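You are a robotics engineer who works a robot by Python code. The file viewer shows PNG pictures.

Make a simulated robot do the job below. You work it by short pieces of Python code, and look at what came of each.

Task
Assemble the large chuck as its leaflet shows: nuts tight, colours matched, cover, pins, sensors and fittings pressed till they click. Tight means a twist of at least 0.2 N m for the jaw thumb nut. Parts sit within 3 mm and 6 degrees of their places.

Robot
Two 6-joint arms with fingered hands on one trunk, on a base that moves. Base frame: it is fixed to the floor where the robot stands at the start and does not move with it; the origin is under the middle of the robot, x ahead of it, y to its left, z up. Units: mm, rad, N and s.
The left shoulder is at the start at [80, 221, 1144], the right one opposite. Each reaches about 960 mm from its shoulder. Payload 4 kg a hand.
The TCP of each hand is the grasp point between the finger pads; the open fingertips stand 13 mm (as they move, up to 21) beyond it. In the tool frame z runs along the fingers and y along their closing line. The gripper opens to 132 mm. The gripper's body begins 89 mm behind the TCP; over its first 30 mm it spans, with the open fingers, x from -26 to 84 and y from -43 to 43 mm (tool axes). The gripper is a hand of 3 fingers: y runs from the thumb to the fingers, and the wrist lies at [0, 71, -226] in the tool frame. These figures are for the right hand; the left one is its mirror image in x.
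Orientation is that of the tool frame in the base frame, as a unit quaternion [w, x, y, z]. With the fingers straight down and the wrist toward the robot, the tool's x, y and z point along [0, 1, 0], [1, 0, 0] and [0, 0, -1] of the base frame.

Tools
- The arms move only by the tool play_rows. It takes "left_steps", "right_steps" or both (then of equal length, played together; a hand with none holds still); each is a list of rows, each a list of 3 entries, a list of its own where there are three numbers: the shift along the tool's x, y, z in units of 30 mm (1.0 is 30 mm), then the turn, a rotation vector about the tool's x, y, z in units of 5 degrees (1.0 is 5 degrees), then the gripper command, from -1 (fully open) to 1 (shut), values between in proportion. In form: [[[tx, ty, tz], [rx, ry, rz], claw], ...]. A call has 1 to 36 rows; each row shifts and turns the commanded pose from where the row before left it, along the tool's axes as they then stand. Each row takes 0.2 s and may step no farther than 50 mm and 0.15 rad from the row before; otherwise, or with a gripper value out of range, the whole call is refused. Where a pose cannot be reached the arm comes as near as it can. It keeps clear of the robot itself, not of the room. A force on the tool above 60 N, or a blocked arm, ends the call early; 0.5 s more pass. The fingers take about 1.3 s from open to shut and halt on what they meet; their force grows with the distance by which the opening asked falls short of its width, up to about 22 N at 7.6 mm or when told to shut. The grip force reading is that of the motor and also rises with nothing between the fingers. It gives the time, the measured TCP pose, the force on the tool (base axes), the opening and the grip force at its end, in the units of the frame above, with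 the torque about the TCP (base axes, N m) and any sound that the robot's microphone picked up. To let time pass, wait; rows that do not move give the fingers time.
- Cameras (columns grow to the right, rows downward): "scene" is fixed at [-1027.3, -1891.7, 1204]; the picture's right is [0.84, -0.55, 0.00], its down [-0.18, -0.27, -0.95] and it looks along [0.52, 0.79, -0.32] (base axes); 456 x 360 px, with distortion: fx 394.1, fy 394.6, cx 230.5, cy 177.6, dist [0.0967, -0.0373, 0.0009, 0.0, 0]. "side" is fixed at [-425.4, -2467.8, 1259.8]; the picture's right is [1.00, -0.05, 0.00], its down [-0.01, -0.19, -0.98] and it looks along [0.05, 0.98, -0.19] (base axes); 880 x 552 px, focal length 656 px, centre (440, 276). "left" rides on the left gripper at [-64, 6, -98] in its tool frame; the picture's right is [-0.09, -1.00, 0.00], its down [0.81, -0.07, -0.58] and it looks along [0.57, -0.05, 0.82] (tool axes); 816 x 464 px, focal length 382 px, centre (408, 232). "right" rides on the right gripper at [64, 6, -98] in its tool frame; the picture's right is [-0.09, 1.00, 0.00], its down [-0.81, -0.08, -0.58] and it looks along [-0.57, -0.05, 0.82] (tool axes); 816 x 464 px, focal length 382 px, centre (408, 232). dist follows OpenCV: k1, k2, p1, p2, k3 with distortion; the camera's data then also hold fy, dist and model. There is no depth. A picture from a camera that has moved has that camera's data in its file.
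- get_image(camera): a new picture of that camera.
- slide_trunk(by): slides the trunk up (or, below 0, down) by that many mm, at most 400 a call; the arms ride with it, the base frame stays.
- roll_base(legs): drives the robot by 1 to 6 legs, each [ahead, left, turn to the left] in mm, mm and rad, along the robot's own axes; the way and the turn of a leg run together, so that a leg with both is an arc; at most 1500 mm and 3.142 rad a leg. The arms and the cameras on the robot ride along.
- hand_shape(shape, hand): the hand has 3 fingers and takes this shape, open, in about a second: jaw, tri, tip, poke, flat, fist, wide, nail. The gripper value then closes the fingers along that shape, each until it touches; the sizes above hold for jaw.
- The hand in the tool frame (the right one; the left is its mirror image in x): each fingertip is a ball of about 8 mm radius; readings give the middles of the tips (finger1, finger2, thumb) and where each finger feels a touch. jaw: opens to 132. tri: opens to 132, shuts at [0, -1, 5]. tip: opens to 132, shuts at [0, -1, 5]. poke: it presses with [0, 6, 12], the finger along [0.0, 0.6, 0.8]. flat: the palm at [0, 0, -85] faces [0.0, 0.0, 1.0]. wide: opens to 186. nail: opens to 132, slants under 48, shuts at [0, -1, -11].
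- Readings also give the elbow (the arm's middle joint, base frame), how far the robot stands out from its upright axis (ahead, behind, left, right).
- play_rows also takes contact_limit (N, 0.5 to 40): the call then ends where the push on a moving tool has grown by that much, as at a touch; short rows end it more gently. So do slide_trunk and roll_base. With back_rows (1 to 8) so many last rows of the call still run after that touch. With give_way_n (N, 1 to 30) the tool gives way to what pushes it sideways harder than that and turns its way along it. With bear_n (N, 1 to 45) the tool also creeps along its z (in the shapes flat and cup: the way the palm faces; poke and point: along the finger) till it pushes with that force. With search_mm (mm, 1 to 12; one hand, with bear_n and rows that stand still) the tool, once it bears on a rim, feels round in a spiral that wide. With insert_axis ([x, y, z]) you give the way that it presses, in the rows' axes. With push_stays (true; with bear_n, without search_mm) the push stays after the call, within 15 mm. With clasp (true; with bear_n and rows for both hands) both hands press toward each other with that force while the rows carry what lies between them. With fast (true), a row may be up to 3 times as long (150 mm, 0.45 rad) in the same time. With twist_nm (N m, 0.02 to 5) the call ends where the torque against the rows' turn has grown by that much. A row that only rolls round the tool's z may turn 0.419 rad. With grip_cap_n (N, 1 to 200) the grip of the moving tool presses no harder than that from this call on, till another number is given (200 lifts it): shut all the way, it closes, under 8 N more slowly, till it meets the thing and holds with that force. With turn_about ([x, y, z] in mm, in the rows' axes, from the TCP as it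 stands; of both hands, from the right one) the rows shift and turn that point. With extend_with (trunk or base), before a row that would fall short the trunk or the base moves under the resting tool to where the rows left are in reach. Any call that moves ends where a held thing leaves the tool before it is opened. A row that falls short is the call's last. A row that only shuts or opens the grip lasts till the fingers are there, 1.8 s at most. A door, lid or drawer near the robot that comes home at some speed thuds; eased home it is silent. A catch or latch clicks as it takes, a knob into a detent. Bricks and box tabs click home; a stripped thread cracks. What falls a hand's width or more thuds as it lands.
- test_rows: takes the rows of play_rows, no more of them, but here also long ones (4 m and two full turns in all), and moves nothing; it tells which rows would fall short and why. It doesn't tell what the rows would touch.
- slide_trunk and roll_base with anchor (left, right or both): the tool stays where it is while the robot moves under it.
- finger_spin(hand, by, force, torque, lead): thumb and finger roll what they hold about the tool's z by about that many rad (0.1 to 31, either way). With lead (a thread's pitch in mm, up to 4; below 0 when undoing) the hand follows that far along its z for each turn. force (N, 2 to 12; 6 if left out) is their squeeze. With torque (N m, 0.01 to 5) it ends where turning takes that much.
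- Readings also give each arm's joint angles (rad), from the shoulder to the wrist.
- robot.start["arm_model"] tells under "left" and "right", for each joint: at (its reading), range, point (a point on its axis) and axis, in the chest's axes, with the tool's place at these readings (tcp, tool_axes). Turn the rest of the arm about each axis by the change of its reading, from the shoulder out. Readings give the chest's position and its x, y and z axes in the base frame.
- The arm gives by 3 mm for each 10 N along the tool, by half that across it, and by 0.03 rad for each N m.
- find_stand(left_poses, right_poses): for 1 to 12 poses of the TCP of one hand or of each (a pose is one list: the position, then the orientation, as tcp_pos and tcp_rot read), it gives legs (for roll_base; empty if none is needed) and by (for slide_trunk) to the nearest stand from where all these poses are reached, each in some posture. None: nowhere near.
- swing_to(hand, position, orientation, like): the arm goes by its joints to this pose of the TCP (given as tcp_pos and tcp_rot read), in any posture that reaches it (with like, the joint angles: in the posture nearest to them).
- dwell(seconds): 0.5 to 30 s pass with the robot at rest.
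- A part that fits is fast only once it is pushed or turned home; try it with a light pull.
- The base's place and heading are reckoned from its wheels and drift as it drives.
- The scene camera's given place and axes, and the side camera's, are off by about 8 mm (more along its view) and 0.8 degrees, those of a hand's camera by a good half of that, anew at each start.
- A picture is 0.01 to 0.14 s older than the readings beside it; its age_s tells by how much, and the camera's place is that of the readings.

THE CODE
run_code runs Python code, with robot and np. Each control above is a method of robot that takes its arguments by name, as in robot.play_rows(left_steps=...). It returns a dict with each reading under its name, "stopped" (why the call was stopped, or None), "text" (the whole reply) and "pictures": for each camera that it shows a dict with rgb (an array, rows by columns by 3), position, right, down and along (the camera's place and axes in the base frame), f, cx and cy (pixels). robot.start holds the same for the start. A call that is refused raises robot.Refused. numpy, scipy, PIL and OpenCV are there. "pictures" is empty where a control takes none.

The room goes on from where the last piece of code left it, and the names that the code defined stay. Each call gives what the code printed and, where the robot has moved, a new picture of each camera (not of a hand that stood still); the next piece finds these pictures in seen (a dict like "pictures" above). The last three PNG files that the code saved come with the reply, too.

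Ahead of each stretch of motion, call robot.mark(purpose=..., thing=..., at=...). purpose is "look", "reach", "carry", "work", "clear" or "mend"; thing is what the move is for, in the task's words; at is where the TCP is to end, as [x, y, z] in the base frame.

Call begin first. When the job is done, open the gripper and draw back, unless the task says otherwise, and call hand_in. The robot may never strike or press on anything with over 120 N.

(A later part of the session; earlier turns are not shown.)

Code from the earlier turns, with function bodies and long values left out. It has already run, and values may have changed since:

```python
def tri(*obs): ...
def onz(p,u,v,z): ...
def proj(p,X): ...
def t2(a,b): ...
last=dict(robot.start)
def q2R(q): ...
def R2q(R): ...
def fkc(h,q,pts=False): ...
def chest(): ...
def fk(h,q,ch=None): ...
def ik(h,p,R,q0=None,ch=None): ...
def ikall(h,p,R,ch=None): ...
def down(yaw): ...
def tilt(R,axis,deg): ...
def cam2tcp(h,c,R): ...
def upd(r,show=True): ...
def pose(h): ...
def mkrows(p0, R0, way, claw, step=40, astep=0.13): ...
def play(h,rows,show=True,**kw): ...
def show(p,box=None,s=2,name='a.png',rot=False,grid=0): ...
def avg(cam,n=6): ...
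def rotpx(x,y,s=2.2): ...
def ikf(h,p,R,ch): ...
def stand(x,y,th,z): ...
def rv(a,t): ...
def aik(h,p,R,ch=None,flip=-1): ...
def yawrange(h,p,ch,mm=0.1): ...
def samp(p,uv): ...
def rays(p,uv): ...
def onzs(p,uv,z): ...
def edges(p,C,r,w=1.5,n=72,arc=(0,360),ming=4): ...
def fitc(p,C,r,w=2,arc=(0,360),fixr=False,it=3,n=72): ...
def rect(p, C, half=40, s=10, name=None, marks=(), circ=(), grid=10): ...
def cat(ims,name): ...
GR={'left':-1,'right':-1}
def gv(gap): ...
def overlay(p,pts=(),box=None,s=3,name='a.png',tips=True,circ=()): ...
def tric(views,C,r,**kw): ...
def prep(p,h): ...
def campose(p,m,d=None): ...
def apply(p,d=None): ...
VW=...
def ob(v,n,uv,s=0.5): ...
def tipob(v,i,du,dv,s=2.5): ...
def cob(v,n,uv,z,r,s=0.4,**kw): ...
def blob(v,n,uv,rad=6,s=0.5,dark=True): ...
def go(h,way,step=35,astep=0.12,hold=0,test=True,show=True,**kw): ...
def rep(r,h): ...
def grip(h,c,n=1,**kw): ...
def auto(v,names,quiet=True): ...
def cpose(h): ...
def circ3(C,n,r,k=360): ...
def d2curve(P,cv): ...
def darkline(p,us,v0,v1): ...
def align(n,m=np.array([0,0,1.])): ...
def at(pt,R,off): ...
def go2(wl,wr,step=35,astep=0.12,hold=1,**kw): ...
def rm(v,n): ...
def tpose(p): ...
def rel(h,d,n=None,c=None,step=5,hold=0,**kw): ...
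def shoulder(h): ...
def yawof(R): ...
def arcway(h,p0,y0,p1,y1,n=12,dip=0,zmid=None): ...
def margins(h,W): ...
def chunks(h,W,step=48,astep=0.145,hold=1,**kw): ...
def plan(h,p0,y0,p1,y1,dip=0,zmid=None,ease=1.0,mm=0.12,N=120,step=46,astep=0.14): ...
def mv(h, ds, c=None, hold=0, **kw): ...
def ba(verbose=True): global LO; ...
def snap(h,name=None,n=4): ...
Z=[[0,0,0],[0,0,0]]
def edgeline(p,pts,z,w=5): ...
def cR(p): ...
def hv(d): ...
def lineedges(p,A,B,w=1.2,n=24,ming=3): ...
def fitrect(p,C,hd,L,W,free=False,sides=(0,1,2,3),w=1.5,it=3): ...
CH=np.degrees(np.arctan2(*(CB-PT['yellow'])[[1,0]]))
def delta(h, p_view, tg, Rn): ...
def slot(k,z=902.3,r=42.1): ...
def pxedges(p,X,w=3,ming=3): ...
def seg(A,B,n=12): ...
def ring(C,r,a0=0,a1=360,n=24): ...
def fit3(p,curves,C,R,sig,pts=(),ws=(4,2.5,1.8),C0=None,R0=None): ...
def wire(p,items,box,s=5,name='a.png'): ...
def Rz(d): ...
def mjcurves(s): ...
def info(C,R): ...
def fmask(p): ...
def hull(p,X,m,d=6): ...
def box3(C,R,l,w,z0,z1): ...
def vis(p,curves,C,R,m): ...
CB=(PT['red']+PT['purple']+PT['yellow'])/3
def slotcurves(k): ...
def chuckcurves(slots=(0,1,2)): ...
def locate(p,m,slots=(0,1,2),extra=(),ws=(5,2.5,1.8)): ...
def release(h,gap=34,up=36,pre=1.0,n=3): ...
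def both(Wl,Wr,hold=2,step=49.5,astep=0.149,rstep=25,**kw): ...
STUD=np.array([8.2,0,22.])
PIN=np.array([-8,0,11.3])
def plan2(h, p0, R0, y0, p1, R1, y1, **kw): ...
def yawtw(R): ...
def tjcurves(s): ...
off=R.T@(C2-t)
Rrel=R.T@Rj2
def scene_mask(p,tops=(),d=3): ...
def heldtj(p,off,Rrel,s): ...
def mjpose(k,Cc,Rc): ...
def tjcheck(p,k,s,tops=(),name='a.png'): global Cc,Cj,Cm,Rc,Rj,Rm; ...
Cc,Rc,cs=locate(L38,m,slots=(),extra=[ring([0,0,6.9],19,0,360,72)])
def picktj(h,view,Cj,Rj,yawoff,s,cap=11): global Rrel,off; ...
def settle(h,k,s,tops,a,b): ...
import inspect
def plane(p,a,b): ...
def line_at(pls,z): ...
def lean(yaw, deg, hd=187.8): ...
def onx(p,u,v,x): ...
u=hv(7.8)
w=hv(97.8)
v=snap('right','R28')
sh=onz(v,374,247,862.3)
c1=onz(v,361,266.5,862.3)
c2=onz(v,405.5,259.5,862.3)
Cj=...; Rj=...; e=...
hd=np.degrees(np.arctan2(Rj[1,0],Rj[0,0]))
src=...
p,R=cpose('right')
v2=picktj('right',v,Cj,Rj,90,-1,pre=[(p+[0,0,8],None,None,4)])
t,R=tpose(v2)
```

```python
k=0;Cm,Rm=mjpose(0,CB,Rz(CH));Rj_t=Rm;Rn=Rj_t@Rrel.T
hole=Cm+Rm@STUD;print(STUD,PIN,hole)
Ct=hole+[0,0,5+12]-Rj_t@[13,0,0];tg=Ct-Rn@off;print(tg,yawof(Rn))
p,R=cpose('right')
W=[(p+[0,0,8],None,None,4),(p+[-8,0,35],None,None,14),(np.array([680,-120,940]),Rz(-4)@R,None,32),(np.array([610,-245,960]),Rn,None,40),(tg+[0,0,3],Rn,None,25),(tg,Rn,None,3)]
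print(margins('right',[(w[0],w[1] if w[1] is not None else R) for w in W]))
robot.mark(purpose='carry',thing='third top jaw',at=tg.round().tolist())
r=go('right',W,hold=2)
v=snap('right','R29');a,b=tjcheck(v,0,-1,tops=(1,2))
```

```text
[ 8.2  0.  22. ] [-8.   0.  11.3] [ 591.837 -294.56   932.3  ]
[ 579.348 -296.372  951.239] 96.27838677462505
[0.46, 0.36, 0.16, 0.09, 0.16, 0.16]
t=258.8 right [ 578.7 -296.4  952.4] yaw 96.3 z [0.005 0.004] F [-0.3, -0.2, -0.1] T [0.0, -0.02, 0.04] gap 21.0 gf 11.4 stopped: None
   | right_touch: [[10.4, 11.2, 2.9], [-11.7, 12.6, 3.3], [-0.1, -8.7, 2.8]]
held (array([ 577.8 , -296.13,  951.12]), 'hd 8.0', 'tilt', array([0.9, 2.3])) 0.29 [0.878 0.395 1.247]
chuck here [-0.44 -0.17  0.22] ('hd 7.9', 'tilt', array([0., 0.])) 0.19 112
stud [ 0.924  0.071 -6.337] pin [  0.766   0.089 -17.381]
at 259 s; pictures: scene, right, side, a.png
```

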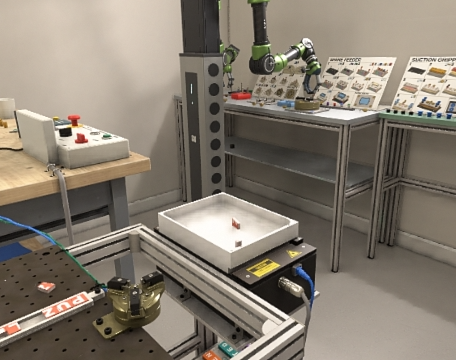

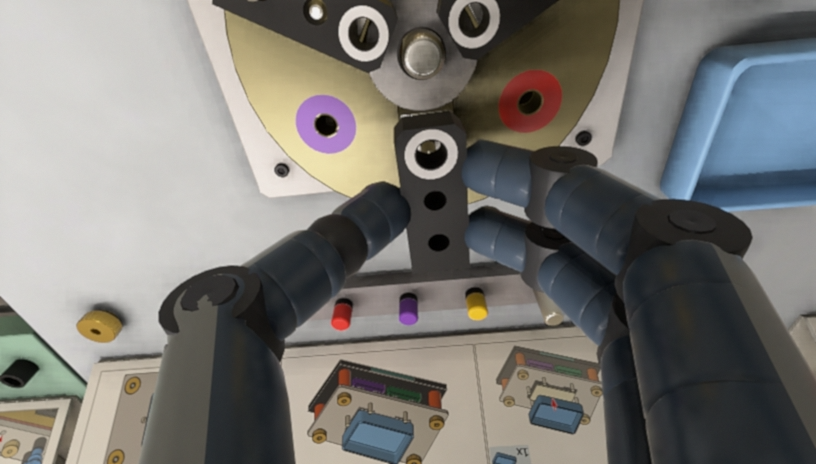

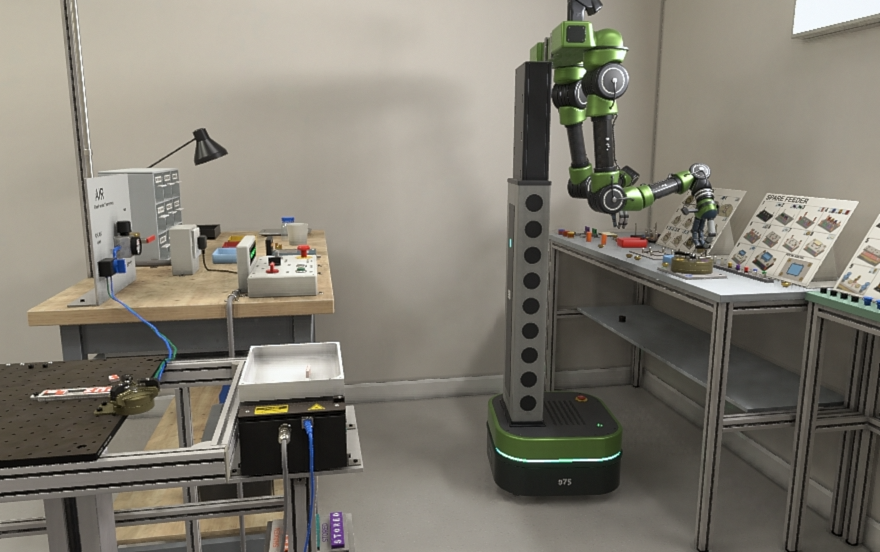

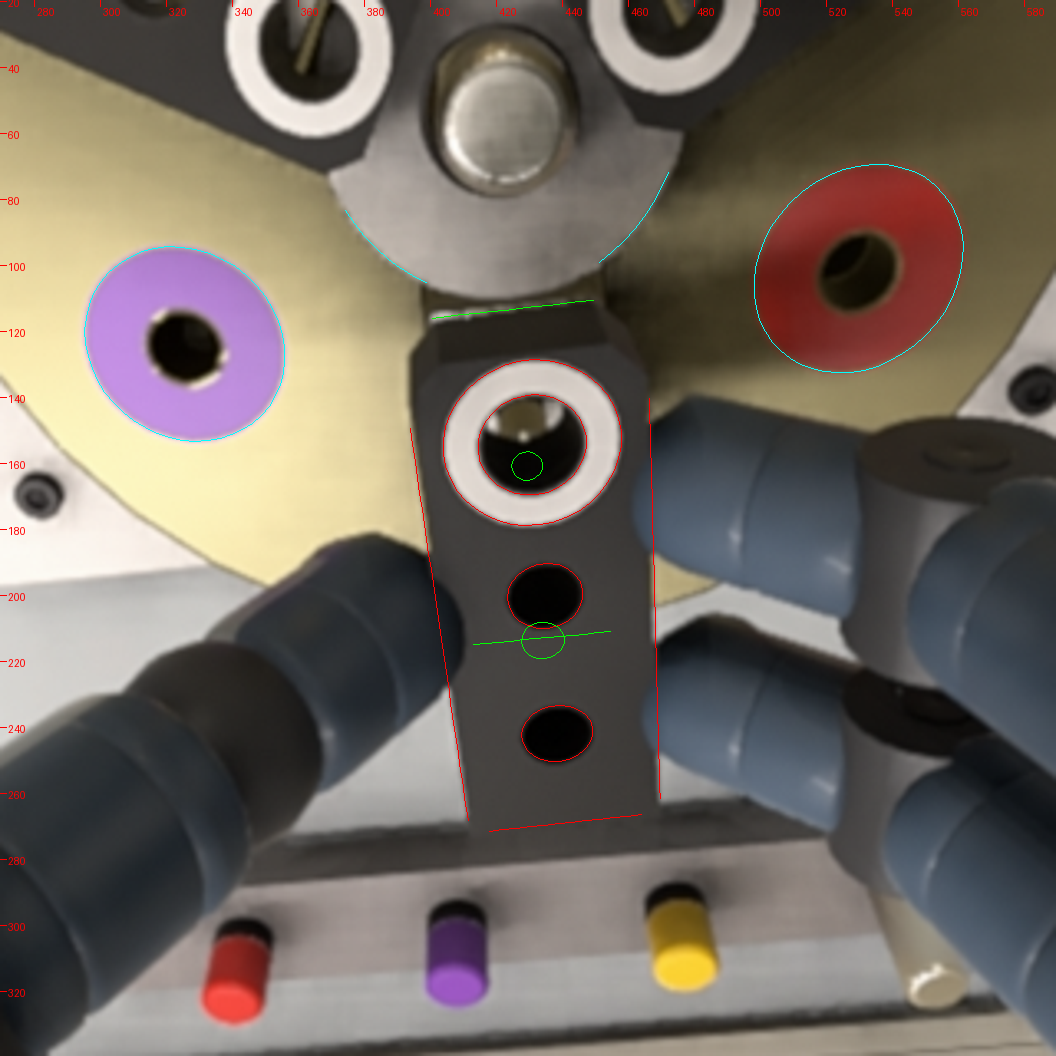

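```python
t,R=tpose(v);Cj0,Rj0=t+R@off,R@Rrel
C3,R3,e=fit3(v,vis(v,tjcurves(-1),Cj0,Rj0,fmask(v)),Cj0,Rj0,np.array([3,3,.3,.01,.01,.05]));print(info(C3,R3),e,R.T@(C3-t))
a=Cm+Rm@STUD-(C3+R3@[13,0,-12]);b=Cm+Rm@PIN-(C3+R3@[-3.05,0,-12]);print(a,b)
```

```text
(array([ 578.31, -296.08,  950.4 ]), 'hd 8.0', 'tilt', array([-0. ,  0.3])) 0.2 [0.368 0.387 1.972]
[ 0.213 -0.395 -5.877] [  0.06   -0.385 -16.584]
at 259 s; pictures: none, as the robot has not moved
```

```python
robot.mark(purpose='carry',thing='third top jaw',at=[579,-296.6,924])
r=mv('right',[([0.45,-0.25,-3.5],2),([0,0,-27],2.2)],hold=1,contact_limit=4)
v=snap('right','R30');a,b=tjcheck(v,0,-1,tops=(1,2))
```

```text
t=262.5 right [ 580.3 -295.9  923.6] yaw 96.4 z [0.004 0.003] F [-1.4, -0.2, 0.9] T [0.0, -0.02, 0.02] gap 19.1 gf 10.8 stopped: stopped in row 16 (right hand): the force on the tool changed by as much as was asked; the commanded pose now lies on the row's line, as far along as the tool got
   | right_touch: [[11.3, 10.1, 3.9], [-12.2, 11.0, 6.1], [-0.2, -9.1, 2.8]]
held (array([ 579.08, -296.2 ,  922.44]), 'hd 7.9', 'tilt', array([1.5, 0.4])) 0.26 [ 1.227 -0.168  1.176]
chuck here [-0.3  0.2 -0.6] ('hd 7.9', 'tilt', array([ 0., -0.])) 0.19 106
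stud [-0.109  0.191 21.591] pin [-0.265  0.171 10.464]
at 263 s; pictures: scene, right, side, a.png
```

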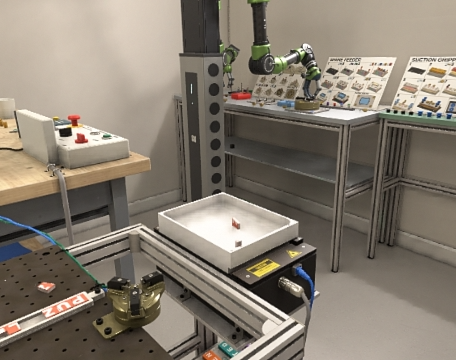

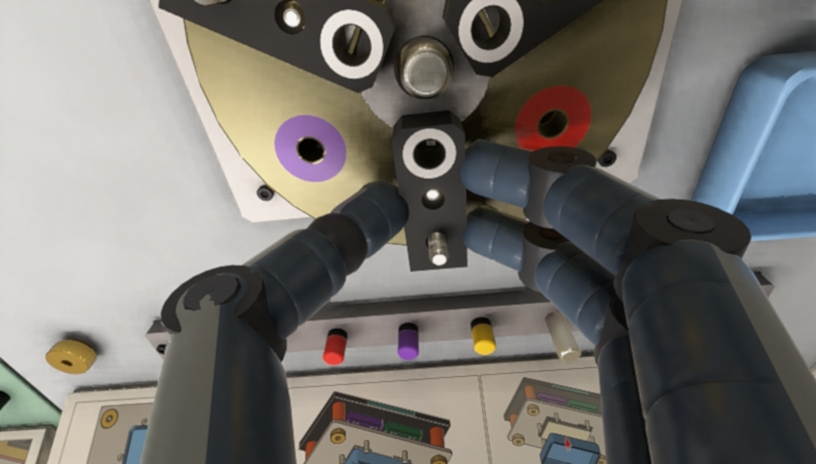

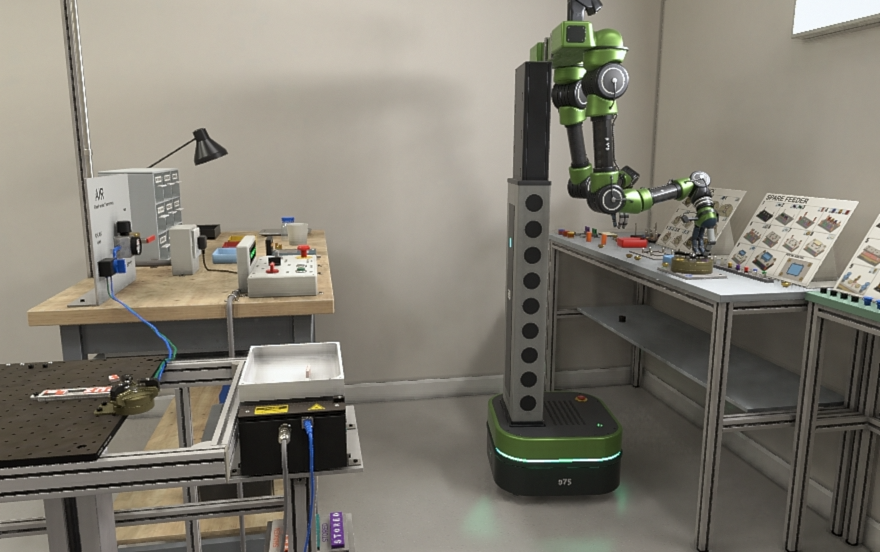

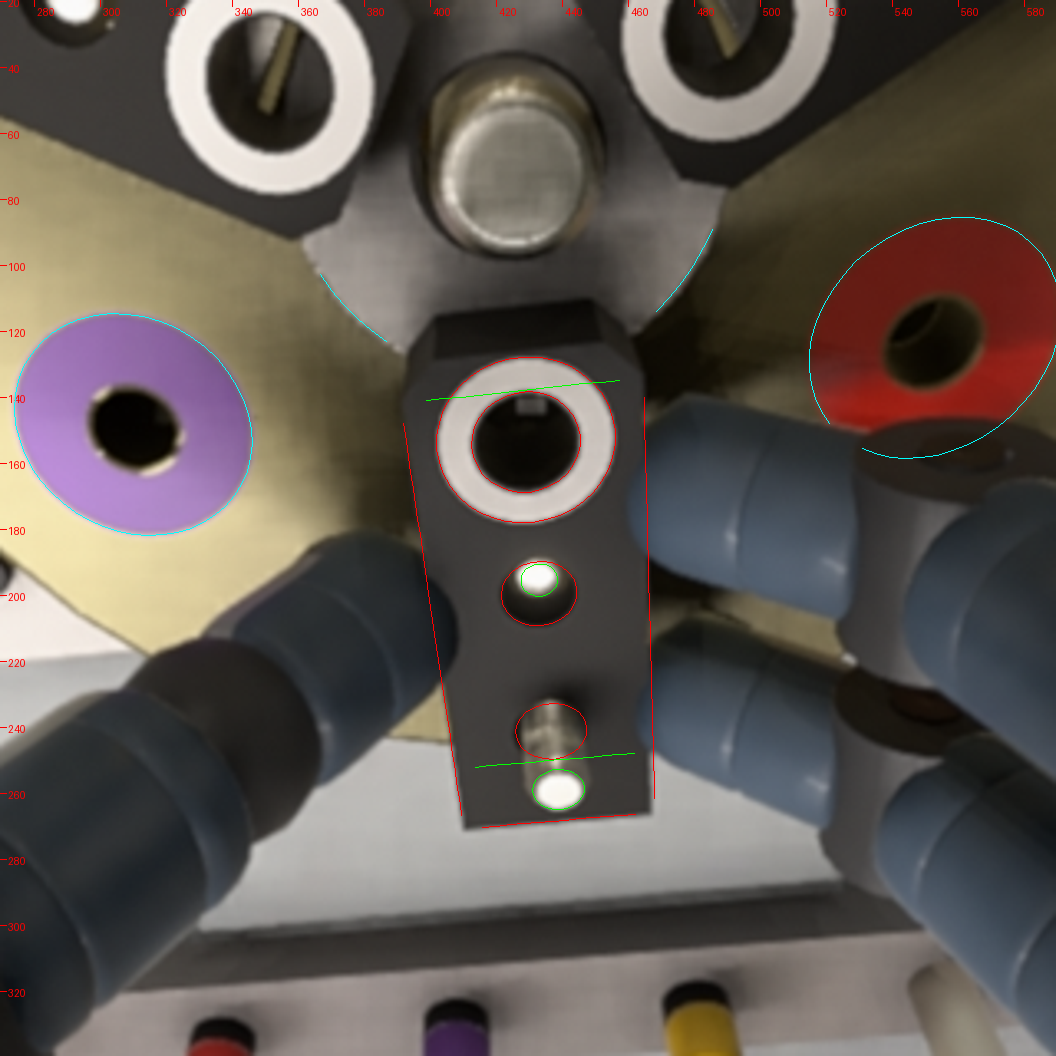

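```python
robot.mark(purpose='clear',thing='third top jaw',at=[580,-296,962])
r=release('right',gap=34,up=38,pre=1.5)
v=snap('right','R31')
p,R=cpose('right');print(aik('right',[742,-530,915],down(98)))
robot.mark(purpose='reach',thing='thumb nut',at=[740,-530,915])
r=go('right',[(np.array([640,-400,955]),down(97),gv(36),42),(np.array([715,-505,928]),down(98),None,42),(np.array([740,-530,915]),down(98),None,20)],hold=2)
vr=snap('right','R32');overlay(vr,pts=[[742.4,-529.8,862.3]],s=1.5,name='a.png');show(v,s=1.5,name='b.png')
print(tri((VW['L45'],329,83),(VW['L46'],292,133)),tri((VW['L45'],500,105),(VW['L46'],540,162)))
```

```text
t=264.2 right [ 579.8 -295.7  962.7] yaw 96.3 z [0.005 0.005] F [-0.5, -0.6, -0.3] T [-0.01, 0.02, 0.03] gap 34.9 gf 0.0 stopped: None
(array([ 0.312,  0.474,  0.   ,  1.129, -0.64 , -1.312, -1.947]), 0.6953638295037572)
t=266.6 right [ 739.1 -530.5  916.1] yaw 97.7 z [-0.002 -0.   ] F [0.3, -0.1, 0.3] T [-0.01, 0.0, -0.02] gap 37.4 gf 0.0 stopped: None
(array([559.034, 451.958, 854.839]), [0.5, 0.5]) (array([544.478, 573.32 , 847.845]), [0.1, 0.1])
at 267 s; pictures: scene, right, side, a.png, b.png
```

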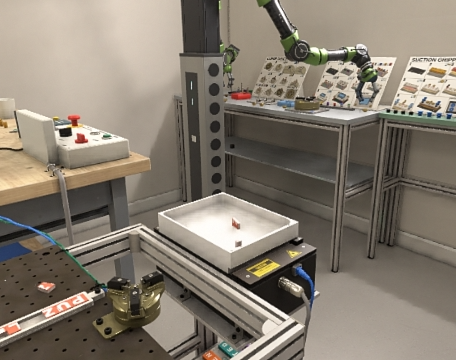

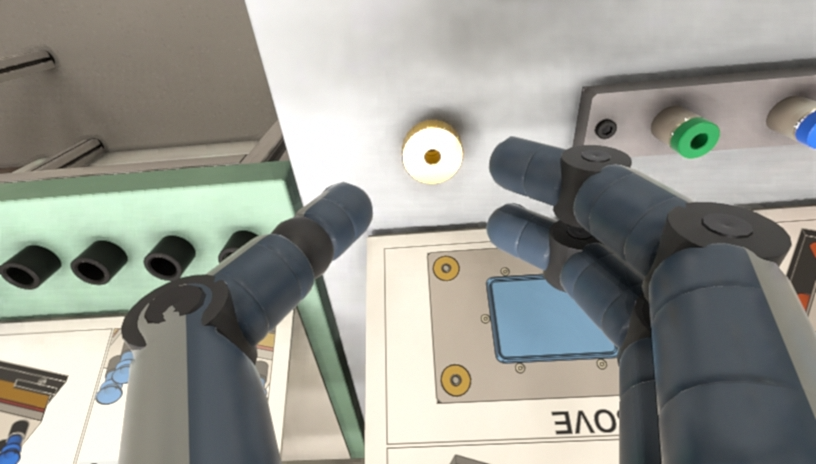

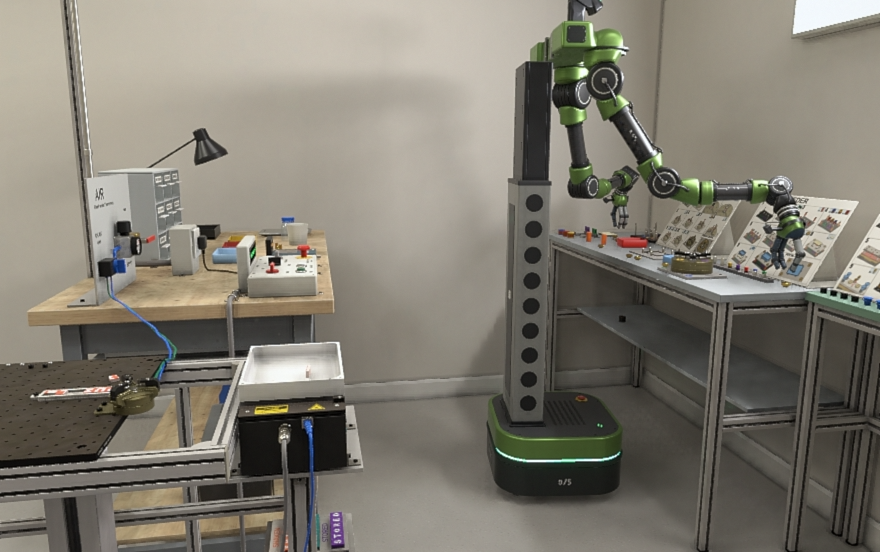

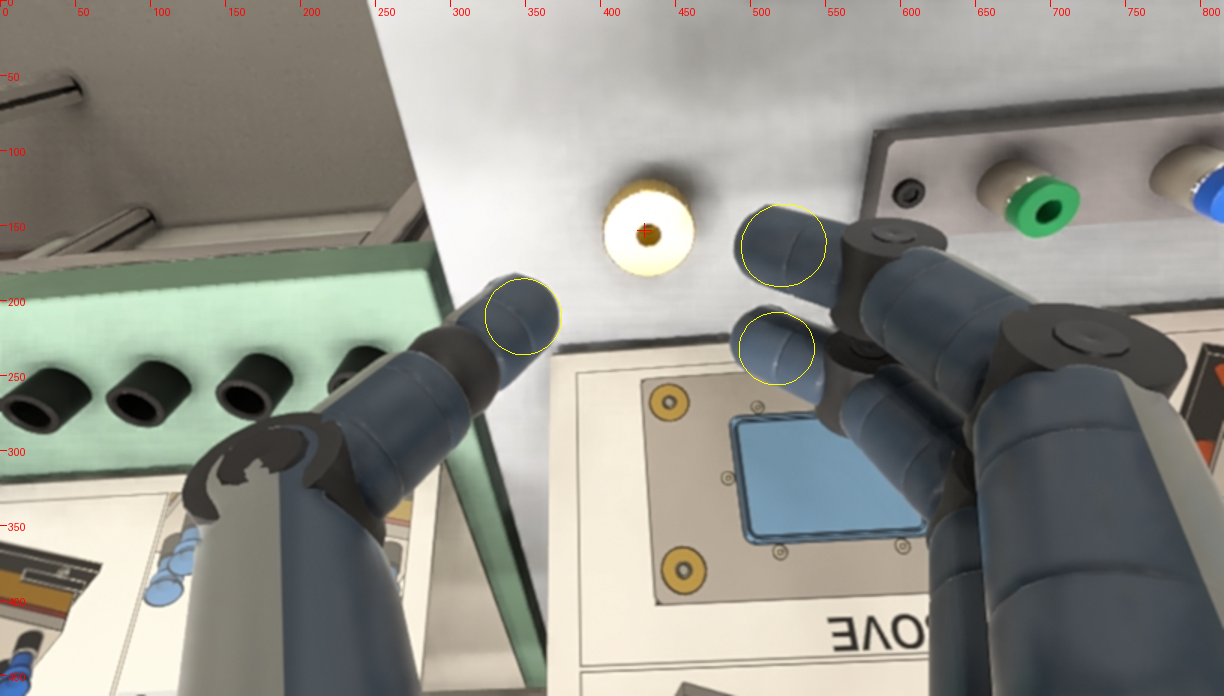

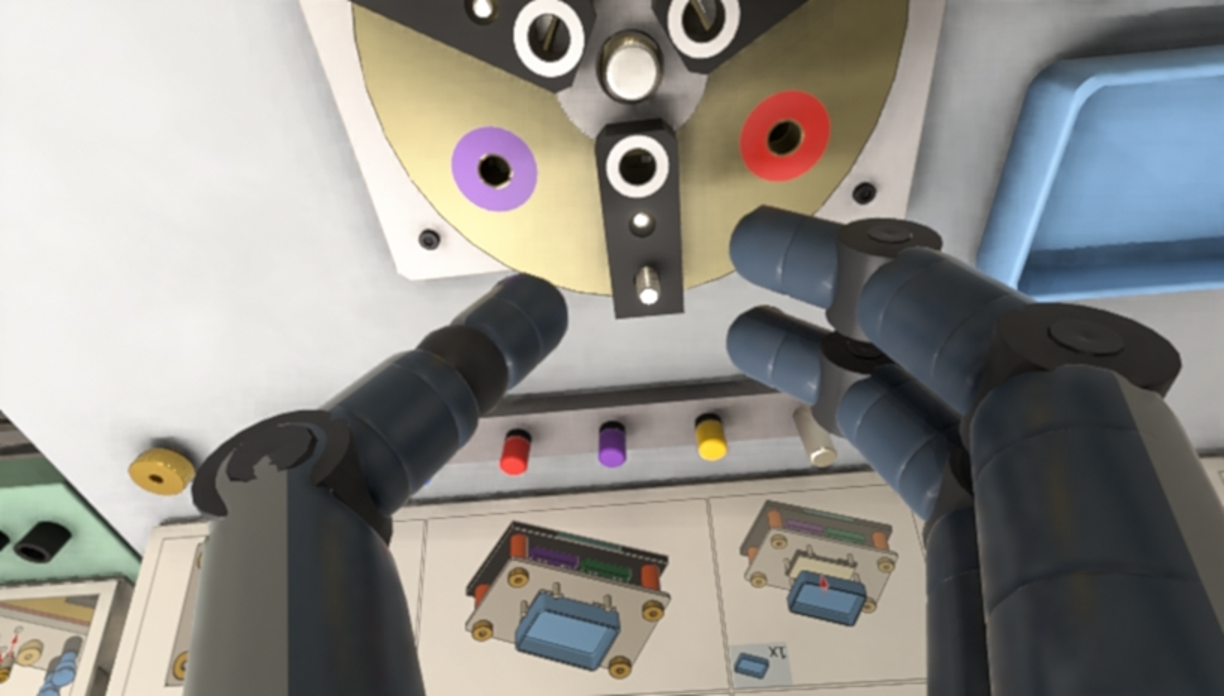

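```python
def nutcurves(p,C,R=np.eye(3)):
    d=R.T@(C-p['position']);a=np.degrees(np.arctan2(d[1],d[0]))
    return [ring([0,0,0],3.42,n=36),ring([0,0,0],13.05,a-85,a+85,n=40)]
def fitnut(p,C,R=np.eye(3),sig=(3,3,.4,.002,.002,.001),ws=(5,2.5,1.8)):
    return fit3(p,vis(p,nutcurves(p,C,R),C,R,fmask(p)),C,R,np.array(sig),ws=ws)
NOFF=np.array([0,1.9,0])
def picknut(h,view,C,yaw,cap=10):
    global off
    Rn=down(yaw);tg=at(C,Rn,NOFF);tg[2]=863.8;a_,Rn2=delta(h,view,tg,Rn)
    r=go(h,[(a_+[0,0,20],Rn2,gv(34),12),(a_+[0,0,5],Rn2,None,7),(a_,Rn2,None,2)],hold=1,contact_limit=2.5,astep=0.06)
    p=snap(h);t,R=tpose(p);C2,_,e=fitnut(p,C);o=R.T@(C2-t);print(C2,e,o)
    if abs(o[0])>2.5 or abs(o[1]-1.9)>2.5 or o[2]>4.2: raise RuntimeError('off')
    r=play(h,[[[o[0]*0.5/30,(o[1]-1.9)*0.7/30,(o[2]-2.8)/30],[0,0,0],gv(27)],Z+[1]],grip_cap_n=cap);GR[h]=1;print(last[h+'_fingertips'])
    p=snap(h);t,R=tpose(p);C2,R2,e=fitnut(p,C2,sig=(3,3,.5,.03,.03,.001));off=R.T@(C2-t);print(info(C2,R2),e,off)
    wire(p,[(nutcurves(p,C2,R2),C2,R2,'red')],(290,90,590,330),4,'a.png');return p
C,_,e=fitnut(VW['L46'],np.array([546.1,515.05,862.3]));print(C,e)
robot.mark(purpose='reach',thing='thumb nut',at=[546,517,865])
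v=picknut('left',VW['L46'],C,279.4)
```

```text
[546.168 515.103 862.316] 0.2
t=270.6 left [545.7 517.7 865. ] yaw 279.4 z [-0.002 -0.001] F [0.5, 0.7, 0.1] T [-0.01, 0.01, 0.0] gap 34.5 gf 0.1 stopped: stopped in row 11 (left hand): the force on the tool changed by as much as was asked; the commanded pose now lies on the row's line, as far along as the tool got
[545.858 515.126 862.359] 0.29 [0.499 0.282 3.028]
t=271.5 left [545.  519.5 864.5] yaw 279.4 z [-0.001 -0.002] F [0.1, -0.9, 2.4] T [0.01, -0.02, -0.01] gap 18.9 gf 1.7 stopped: None
   | left_touch: [[-7.3, 11.8, 5.3], [8.8, 12.5, 10.3], [-1.5, -15.3, 8.0]]
[[-12.0, 18.6, 5.7], [12.0, 17.4, 6.8], [0.0, -18.9, 3.8]]
(array([544.83, 515.44, 862.38]), 'hd 0.0', 'tilt', array([-0.1,  0.1])) 0.21 [-0.099  1.732  2.504]
at 272 s; pictures: scene, left, side, a.png
```

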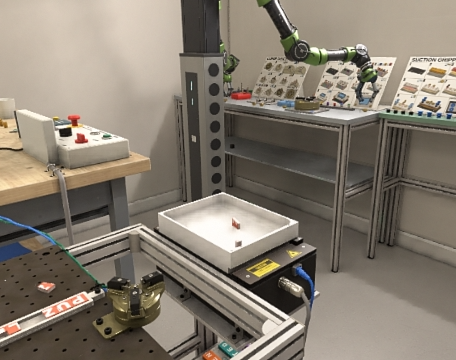

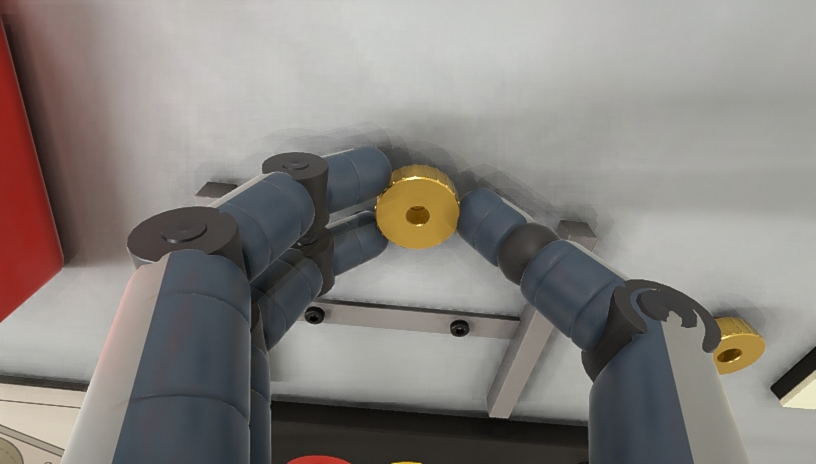

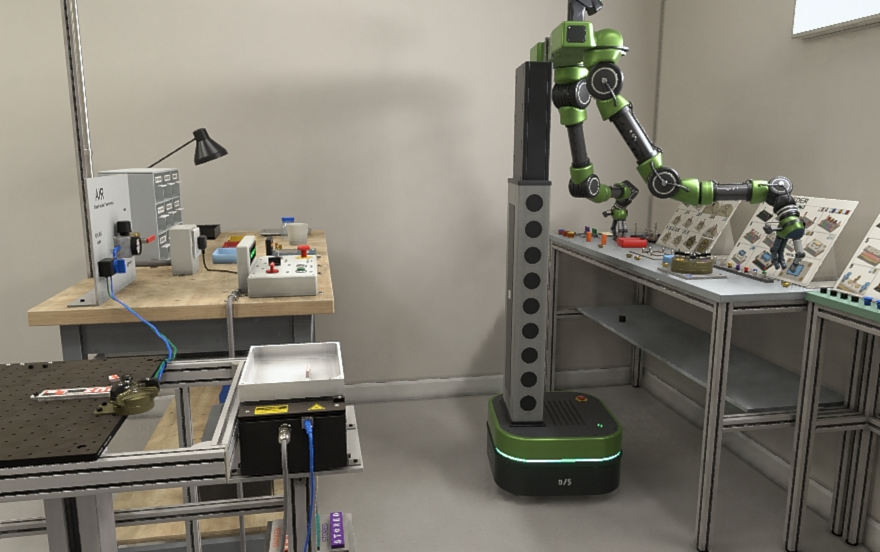

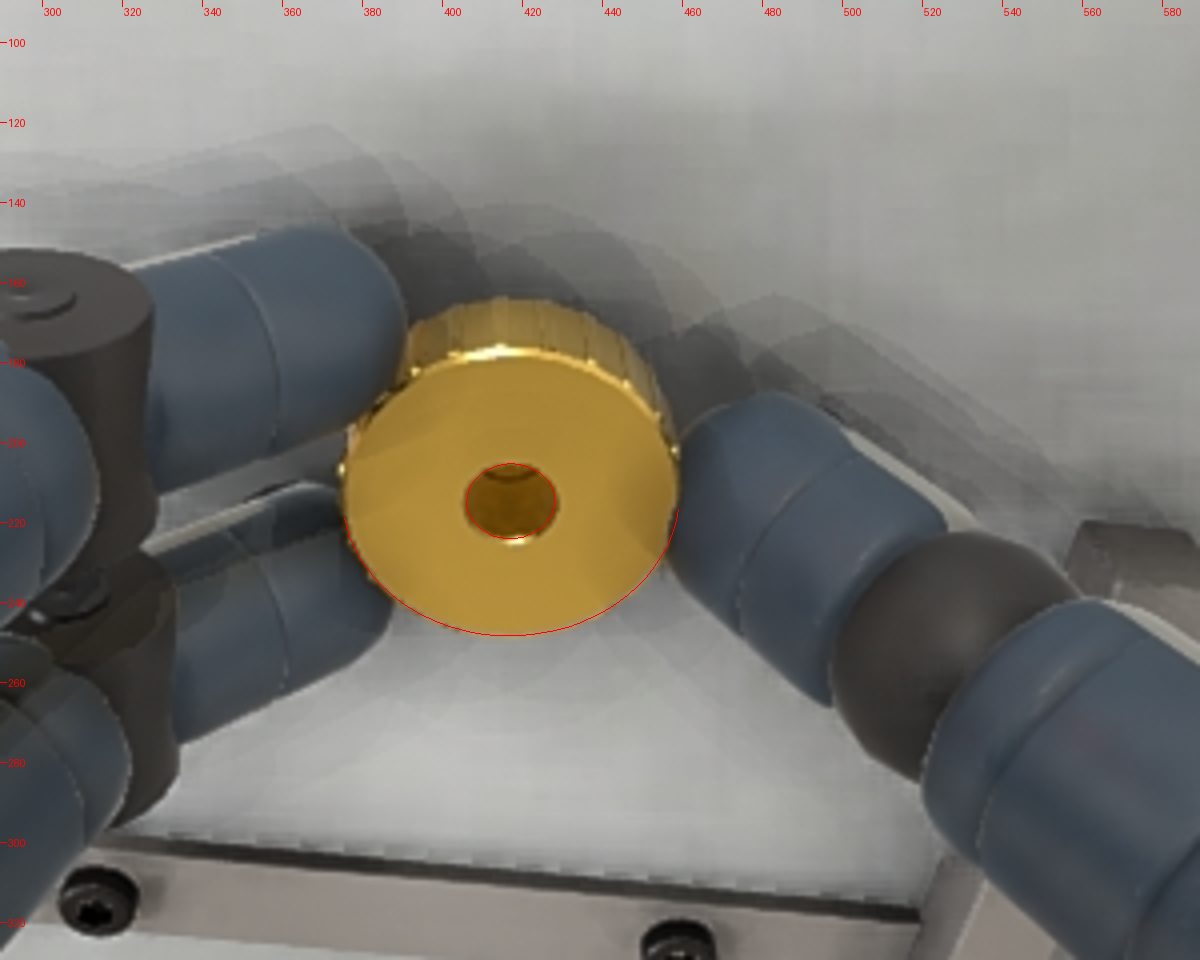

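```python
g=robot.get_image(camera='left');print({k:g[k] for k in g if k.startswith('left_finger') or k=='left_touch'})
def studtop(k,Cc=None,Rc=None):
    Cm,Rm=mjpose(k,CB if Cc is None else Cc,Rz(CH) if Rc is None else Rc);return Cm+Rm@STUD
for k in range(3): print(k,studtop(k),yawrange('left',studtop(k)+[0,0,20],chest()),yawrange('right',studtop(k)+[0,0,20],chest()))
p,R=cpose('left');Rn=down(218);tg=at(studtop(1)+[0,0,17],Rn,off)
W=plan('left',p+[0,0,60],279.4,tg+[0,0,10],218,dip=40,zmid=970)
print(np.array([w[0] for w in W]).round())
```

```text
{}
0 [ 591.837 -294.56   932.3  ] (145, 250) (95, 165)
1 [ 511.305 -261.541  932.3  ] (140, 225) (100, 175)
2 [ 523.507 -347.52   932.3  ] (135, 245) (85, 155)
tilt max 0.0 min margin 0.17 n 20
[[ 572.  485.  931.]
 [ 596.  448.  936.]
 [ 616.  410.  942.]
 [ 633.  371.  948.]
 [ 647.  331.  953.]
 [ 658.  291.  957.]
 [ 666.  250.  961.]
 [ 672.  209.  965.]
 [ 674.  168.  968.]
 [ 674.  127.  970.]
 [ 671.   86.  972.]
 [ 666.   45.  972.]
 [ 657.    4.  973.]
 [ 646.  -36.  972.]
 [ 632.  -76.  971.]
 [ 615. -116.  970.]
 [ 595. -154.  968.]
 [ 571. -191.  966.]
 [ 543. -227.  964.]
 [ 513. -261.  962.]]
at 272 s; pictures: none, as the robot has not moved
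```

```python
W=plan('left',p+[0,0,55],279.4,tg+[0,0,10],218,dip=95,zmid=960)
W=[(p,None,None,5),(p+[0,0,10],None,None,5),(p+[0,0,55],None,None,22)]+W+[(tg,Rn,None,5)]
robot.mark(purpose='carry',thing='thumb nut',at=tg.round().tolist())
r=chunks('left',W,step=49.5,astep=0.149,hold=2)
def nutcheck(p,k,tops=(0,1,2),name='a.png',nuts=()):
    global Cn,Rn_,Cc,Rc,off
    t,R=tpose(p);R0=R@np.diag([1,-1,-1.]);Cn,Rn_,e=fitnut(p,t+R@off,R0,sig=(3,3,.5,.04,.04,.001));print('held',info(Cn,Rn_),e,R.T@(Cn-t))
    m=scene_mask(p,tops);m=hull(p,np.vstack([ring(Cn,13.2),ring(Cn-[0,0,12],13.2)]),m,d=3)
    for j in nuts: m=hull(p,np.vstack([ring(studtop(j)+[0,0,2],13.2),ring(studtop(j)-[0,0,10],13.2)]),m,d=3)
    extra=[]
    Cc,Rc,cs=locate(p,m,slots=(),extra=[ring([0,0,6.9],19,0,360,72)])
    S=studtop(k,Cc,Rc);Cm,Rm=mjpose(k,Cc,Rc)
    wire(p,[(cs,Cc,Rc,'cyan'),(nutcurves(p,Cn,Rn_),Cn,Rn_,'red'),([ring(STUD,2.4),ring(STUD-[0,0,10],3),ring(PIN,1.7)],Cm,Rm,'lime')],(260,20,580,340),3.3,name)
    a=S-(Cn+Rn_@[0,0,-12]);print('stud - nut bottom',a);return a
v=snap('left','L47');a=nutcheck(v,1)
```

```text
tilt max 0.0 min margin 0.16 n 19
29 rows
left hand would fall short: row 25 (row 25: the arm would meet the other arm; short by 29.0 mm and 0.035 rad; the last pose is in reach with the trunk moved by -100.0 mm; with extend_with the robot looks for a place from which the rows are in reach)
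left fingertips at the last pose, as now bent (base frame): [[494.0, -262.0, 946.0], [509.0, -280.0, 945.0], [530.0, -248.0, 947.0]]
Traceback (most recent call last):
  File "code122", line 4, in <module>
    r=chunks('left',W,step=49.5,astep=0.149,hold=2)
  File "code43", line 18, in chunks
    if 'fall short' in t: print(t);raise RuntimeError('short')
                                   ^^^^^^^^^^^^^^^^^^^^^^^^^^^
RuntimeError: short
at 272 s; pictures: scene, side
```

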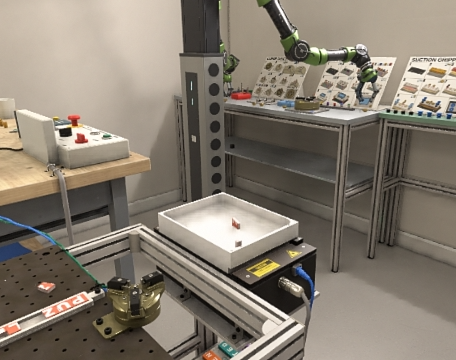

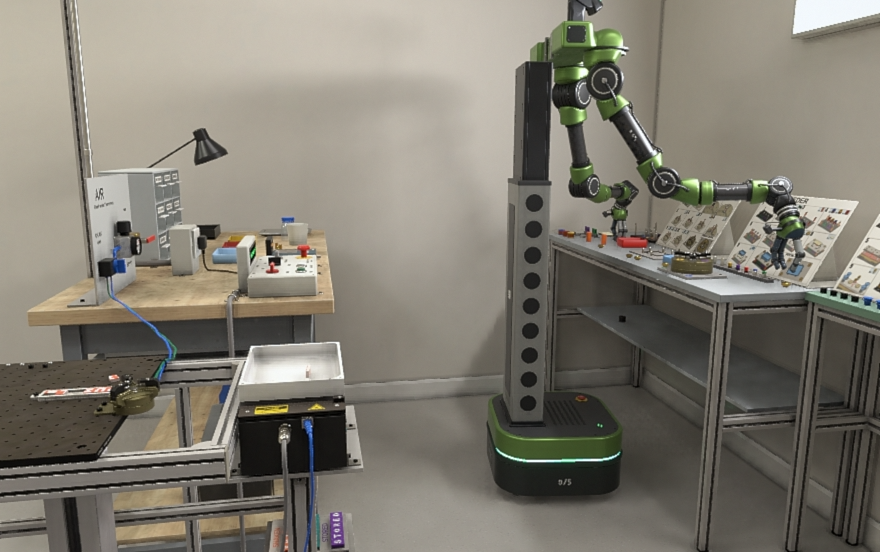

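```python
def nutcheck(p,k,tops=(0,1,2),name='a.png',nuts=()):
    global Cn,Rn_,Cc,Rc,off
    t,R=tpose(p);R0=R@np.diag([1,-1,-1.]);Cn,Rn_,e=fitnut(p,t+R@off,R0,sig=(3,3,.5,.04,.04,.001));print('held',info(Cn,Rn_),e,R.T@(Cn-t))
    m=scene_mask(p,tops);m=hull(p,np.vstack([ring(Cn,13.2),ring(Cn-[0,0,12],13.2)]),m,d=3)
    for j in nuts: m=hull(p,np.vstack([ring(studtop(j)+[0,0,2],13.2),ring(studtop(j)-[0,0,10],13.2)]),m,d=3)
    Cc,Rc,cs=locate(p,m,slots=(),extra=[ring([0,0,6.9],19,0,360,72)])
    S=studtop(k,Cc,Rc);Cm,Rm=mjpose(k,Cc,Rc)
    wire(p,[(cs,Cc,Rc,'cyan'),(nutcurves(p,Cn,Rn_),Cn,Rn_,'red'),([ring(STUD,2.4),ring(STUD-[0,0,10],3),ring(PIN,1.7)],Cm,Rm,'lime')],(260,20,580,340),3.3,name)
    a=S-(Cn+Rn_@[0,0,-12]);print('stud - nut bottom',a);return a
def mkW(yaw):
    Rn=down(yaw);tg=at(studtop(1)+[0,0,17],Rn,off)
    W=plan('left',p+[0,0,55],279.4,tg+[0,0,10],yaw,dip=95,zmid=960)
    return [(p,None,None,5),(p+[0,0,10],None,None,5),(p+[0,0,55],None,None,22)]+W+[(tg,Rn,None,5)],tg,Rn
for yaw in (200,190,180,170):
    W,tg,Rn=mkW(yaw);rows=mkrows(*cpose('left'),W+[(tg+[0,-10,-30],Rn,None,20)],GR['left'],49.5,0.149)
    print(yaw,len(rows),robot.test_rows(left_steps=rows)['text'][:260])
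```

```text
tilt max 0.0 min margin 0.32 n 19
200 29 left hand would fall short: row 25, 28, 29 (row 25: the arm would meet the other arm; short by 15.0 mm and 0.017 rad; the last pose is in reach with the trunk moved by 100.0 mm; with extend_with the robot looks for a place from which the rows are in reach)
lef
tilt max 0.0 min margin 0.4 n 19
190 29 left hand would fall short: row 27, 28, 29 (row 27: the arm would meet the other arm; short by 5.0 mm and 0.0 rad; the last pose is in reach with the trunk moved by -100.0 mm; with extend_with the robot looks for a place from which the rows are in reach)
left 
tilt max 0.0 min margin 0.47 n 19
180 29 every row is in reach
left fingertips at the last pose, as now bent (base frame): [[497.0, -259.0, 916.0], [499.0, -283.0, 915.0], [535.0, -271.0, 917.0]]
tilt max 0.0 min margin 0.52 n 19
170 29 every row is in reach
left fingertips at the last pose, as now bent (base frame): [[500.0, -256.0, 916.0], [497.0, -280.0, 915.0], [535.0, -274.0, 917.0]]
at 272 s; pictures: scene, side
```

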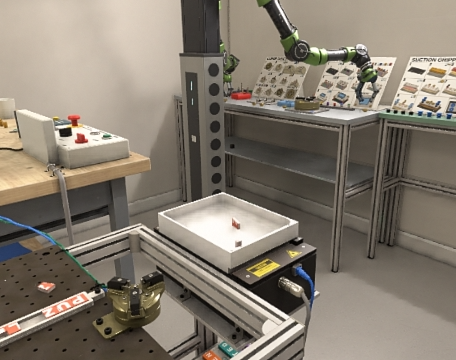

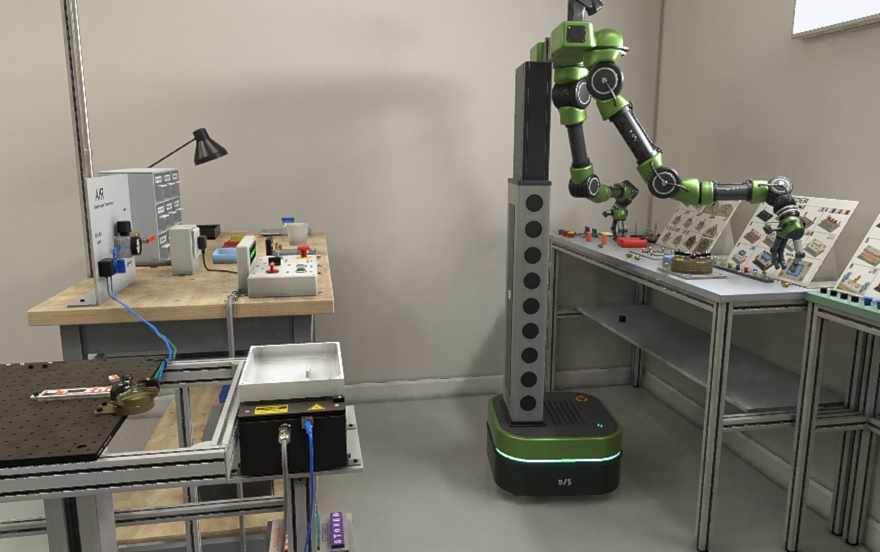

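```python
W,tg,Rn=mkW(180)
robot.mark(purpose='carry',thing='thumb nut',at=tg.round().tolist())
r=chunks('left',W,step=49.5,astep=0.149,hold=2)
v=snap('left','L47');a=nutcheck(v,1);print(last['left_fingertips'])
```

```text
tilt max 0.0 min margin 0.47 n 19
29 rows
t=278.3 left [ 515.9 -260.7  951.2] yaw 180.2 z [-0.001  0.002] F [-0.9, -0.4, 0.7] T [-0.02, -0.02, 0.06] gap 20.1 gf 10.1 stopped: None
   | left_touch: [[-7.8, 11.6, 3.3], [6.7, 11.8, 4.6], [-0.6, -11.1, 3.4]]
held (array([ 513.56, -263.4 ,  949.22]), 'hd 270.2', 'tilt', array([-1.3,  0.5])) 0.56 [0.281 1.931 2.392]
chuck here [ 0.01 -0.99 -0.03] ('hd 7.9', 'tilt', array([-0.,  0.])) 0.2 82
stud - nut bottom [-2.54   0.976 -4.962]
[[-11.7, 17.0, 3.2], [12.6, 15.8, 4.8], [0.6, -17.3, 2.9]]
at 278 s; pictures: scene, left, side, a.png
```

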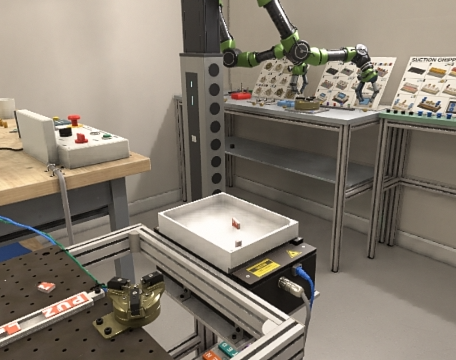

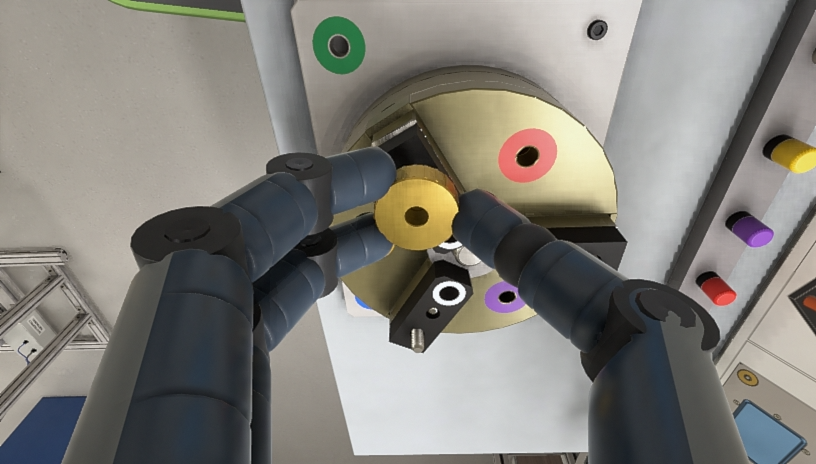

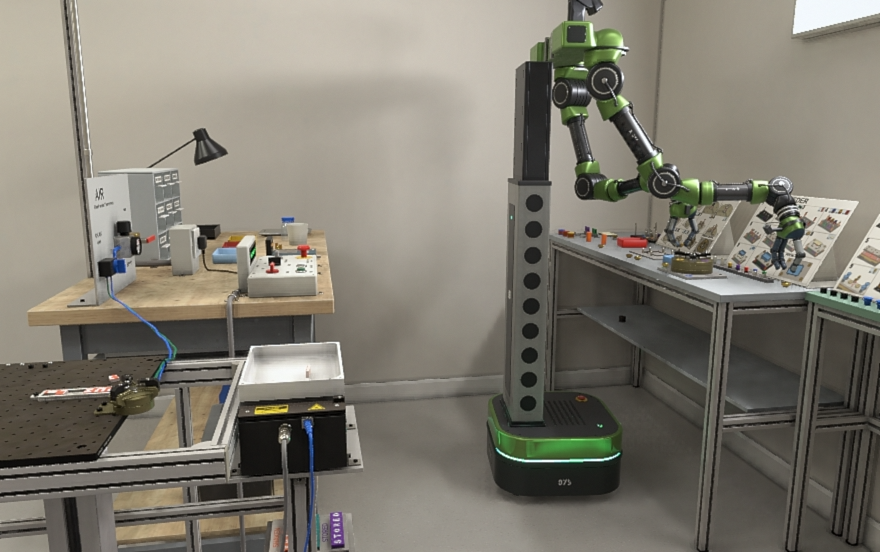

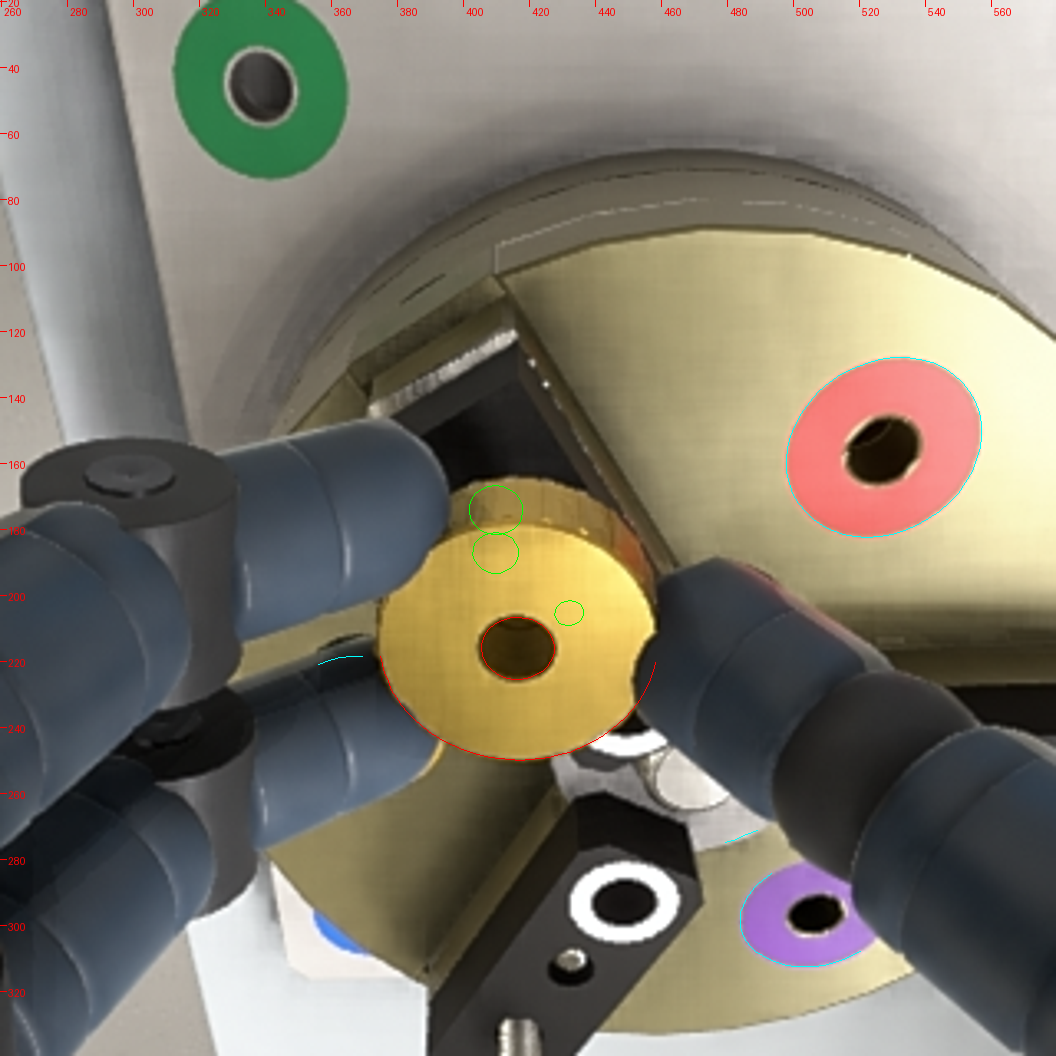

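```python
ims=[]
for nm,ks in (('L44',(0,1,2)),('R31',(0,)),('R30',(0,)),('L47',(2,))):
    q=VW[nm];m=scene_mask(q,(0,1,2) if nm!='L44' else (1,2))
    if nm=='L47': m=hull(q,np.vstack([ring(Cn,13.2),ring(Cn-[0,0,12],13.2)]),m,d=3)
    Cc_,Rc_,cs=locate(q,m,slots=(),extra=[ring([0,0,6.9],19,0,360,72)])
    for k in ks:
        S=studtop(k,Cc_,Rc_);f=fitc(q,S,2.4,w=1.0);print(nm,k,(f['C']-S).round(2),round(f['r'],2),f['n'])
        ims.append(rect(q,S,half=7,s=16,circ=[(S,2.4)],grid=0))
cat(ims,'a.png')
```

```text
chuck here [ 0.44 -1.62  0.57] ('hd 8.0', 'tilt', array([0., 0.])) 0.15 113
L44 0 [-0.31  0.06  0.  ] 2.16 72
L44 1 [0.03 0.34 0.  ] 2.12 72
L44 2 [-0.3  -0.33  0.  ] 2.05 72
chuck here [-0.58  0.41 -0.09] ('hd 7.9', 'tilt', array([ 0., -0.])) 0.11 107
R31 0 [0.43 0.02 0.  ] 2.27 72
chuck here [-0.3  0.2 -0.6] ('hd 7.9', 'tilt', array([ 0., -0.])) 0.19 106
R30 0 [0.26 0.08 0.  ] 2.13 72
chuck here [ 0.01 -0.99 -0.03] ('hd 7.9', 'tilt', array([-0.,  0.])) 0.2 82
L47 2 [0.38 0.67 0.  ] 3.09 54
at 278 s; pictures: a.png
```

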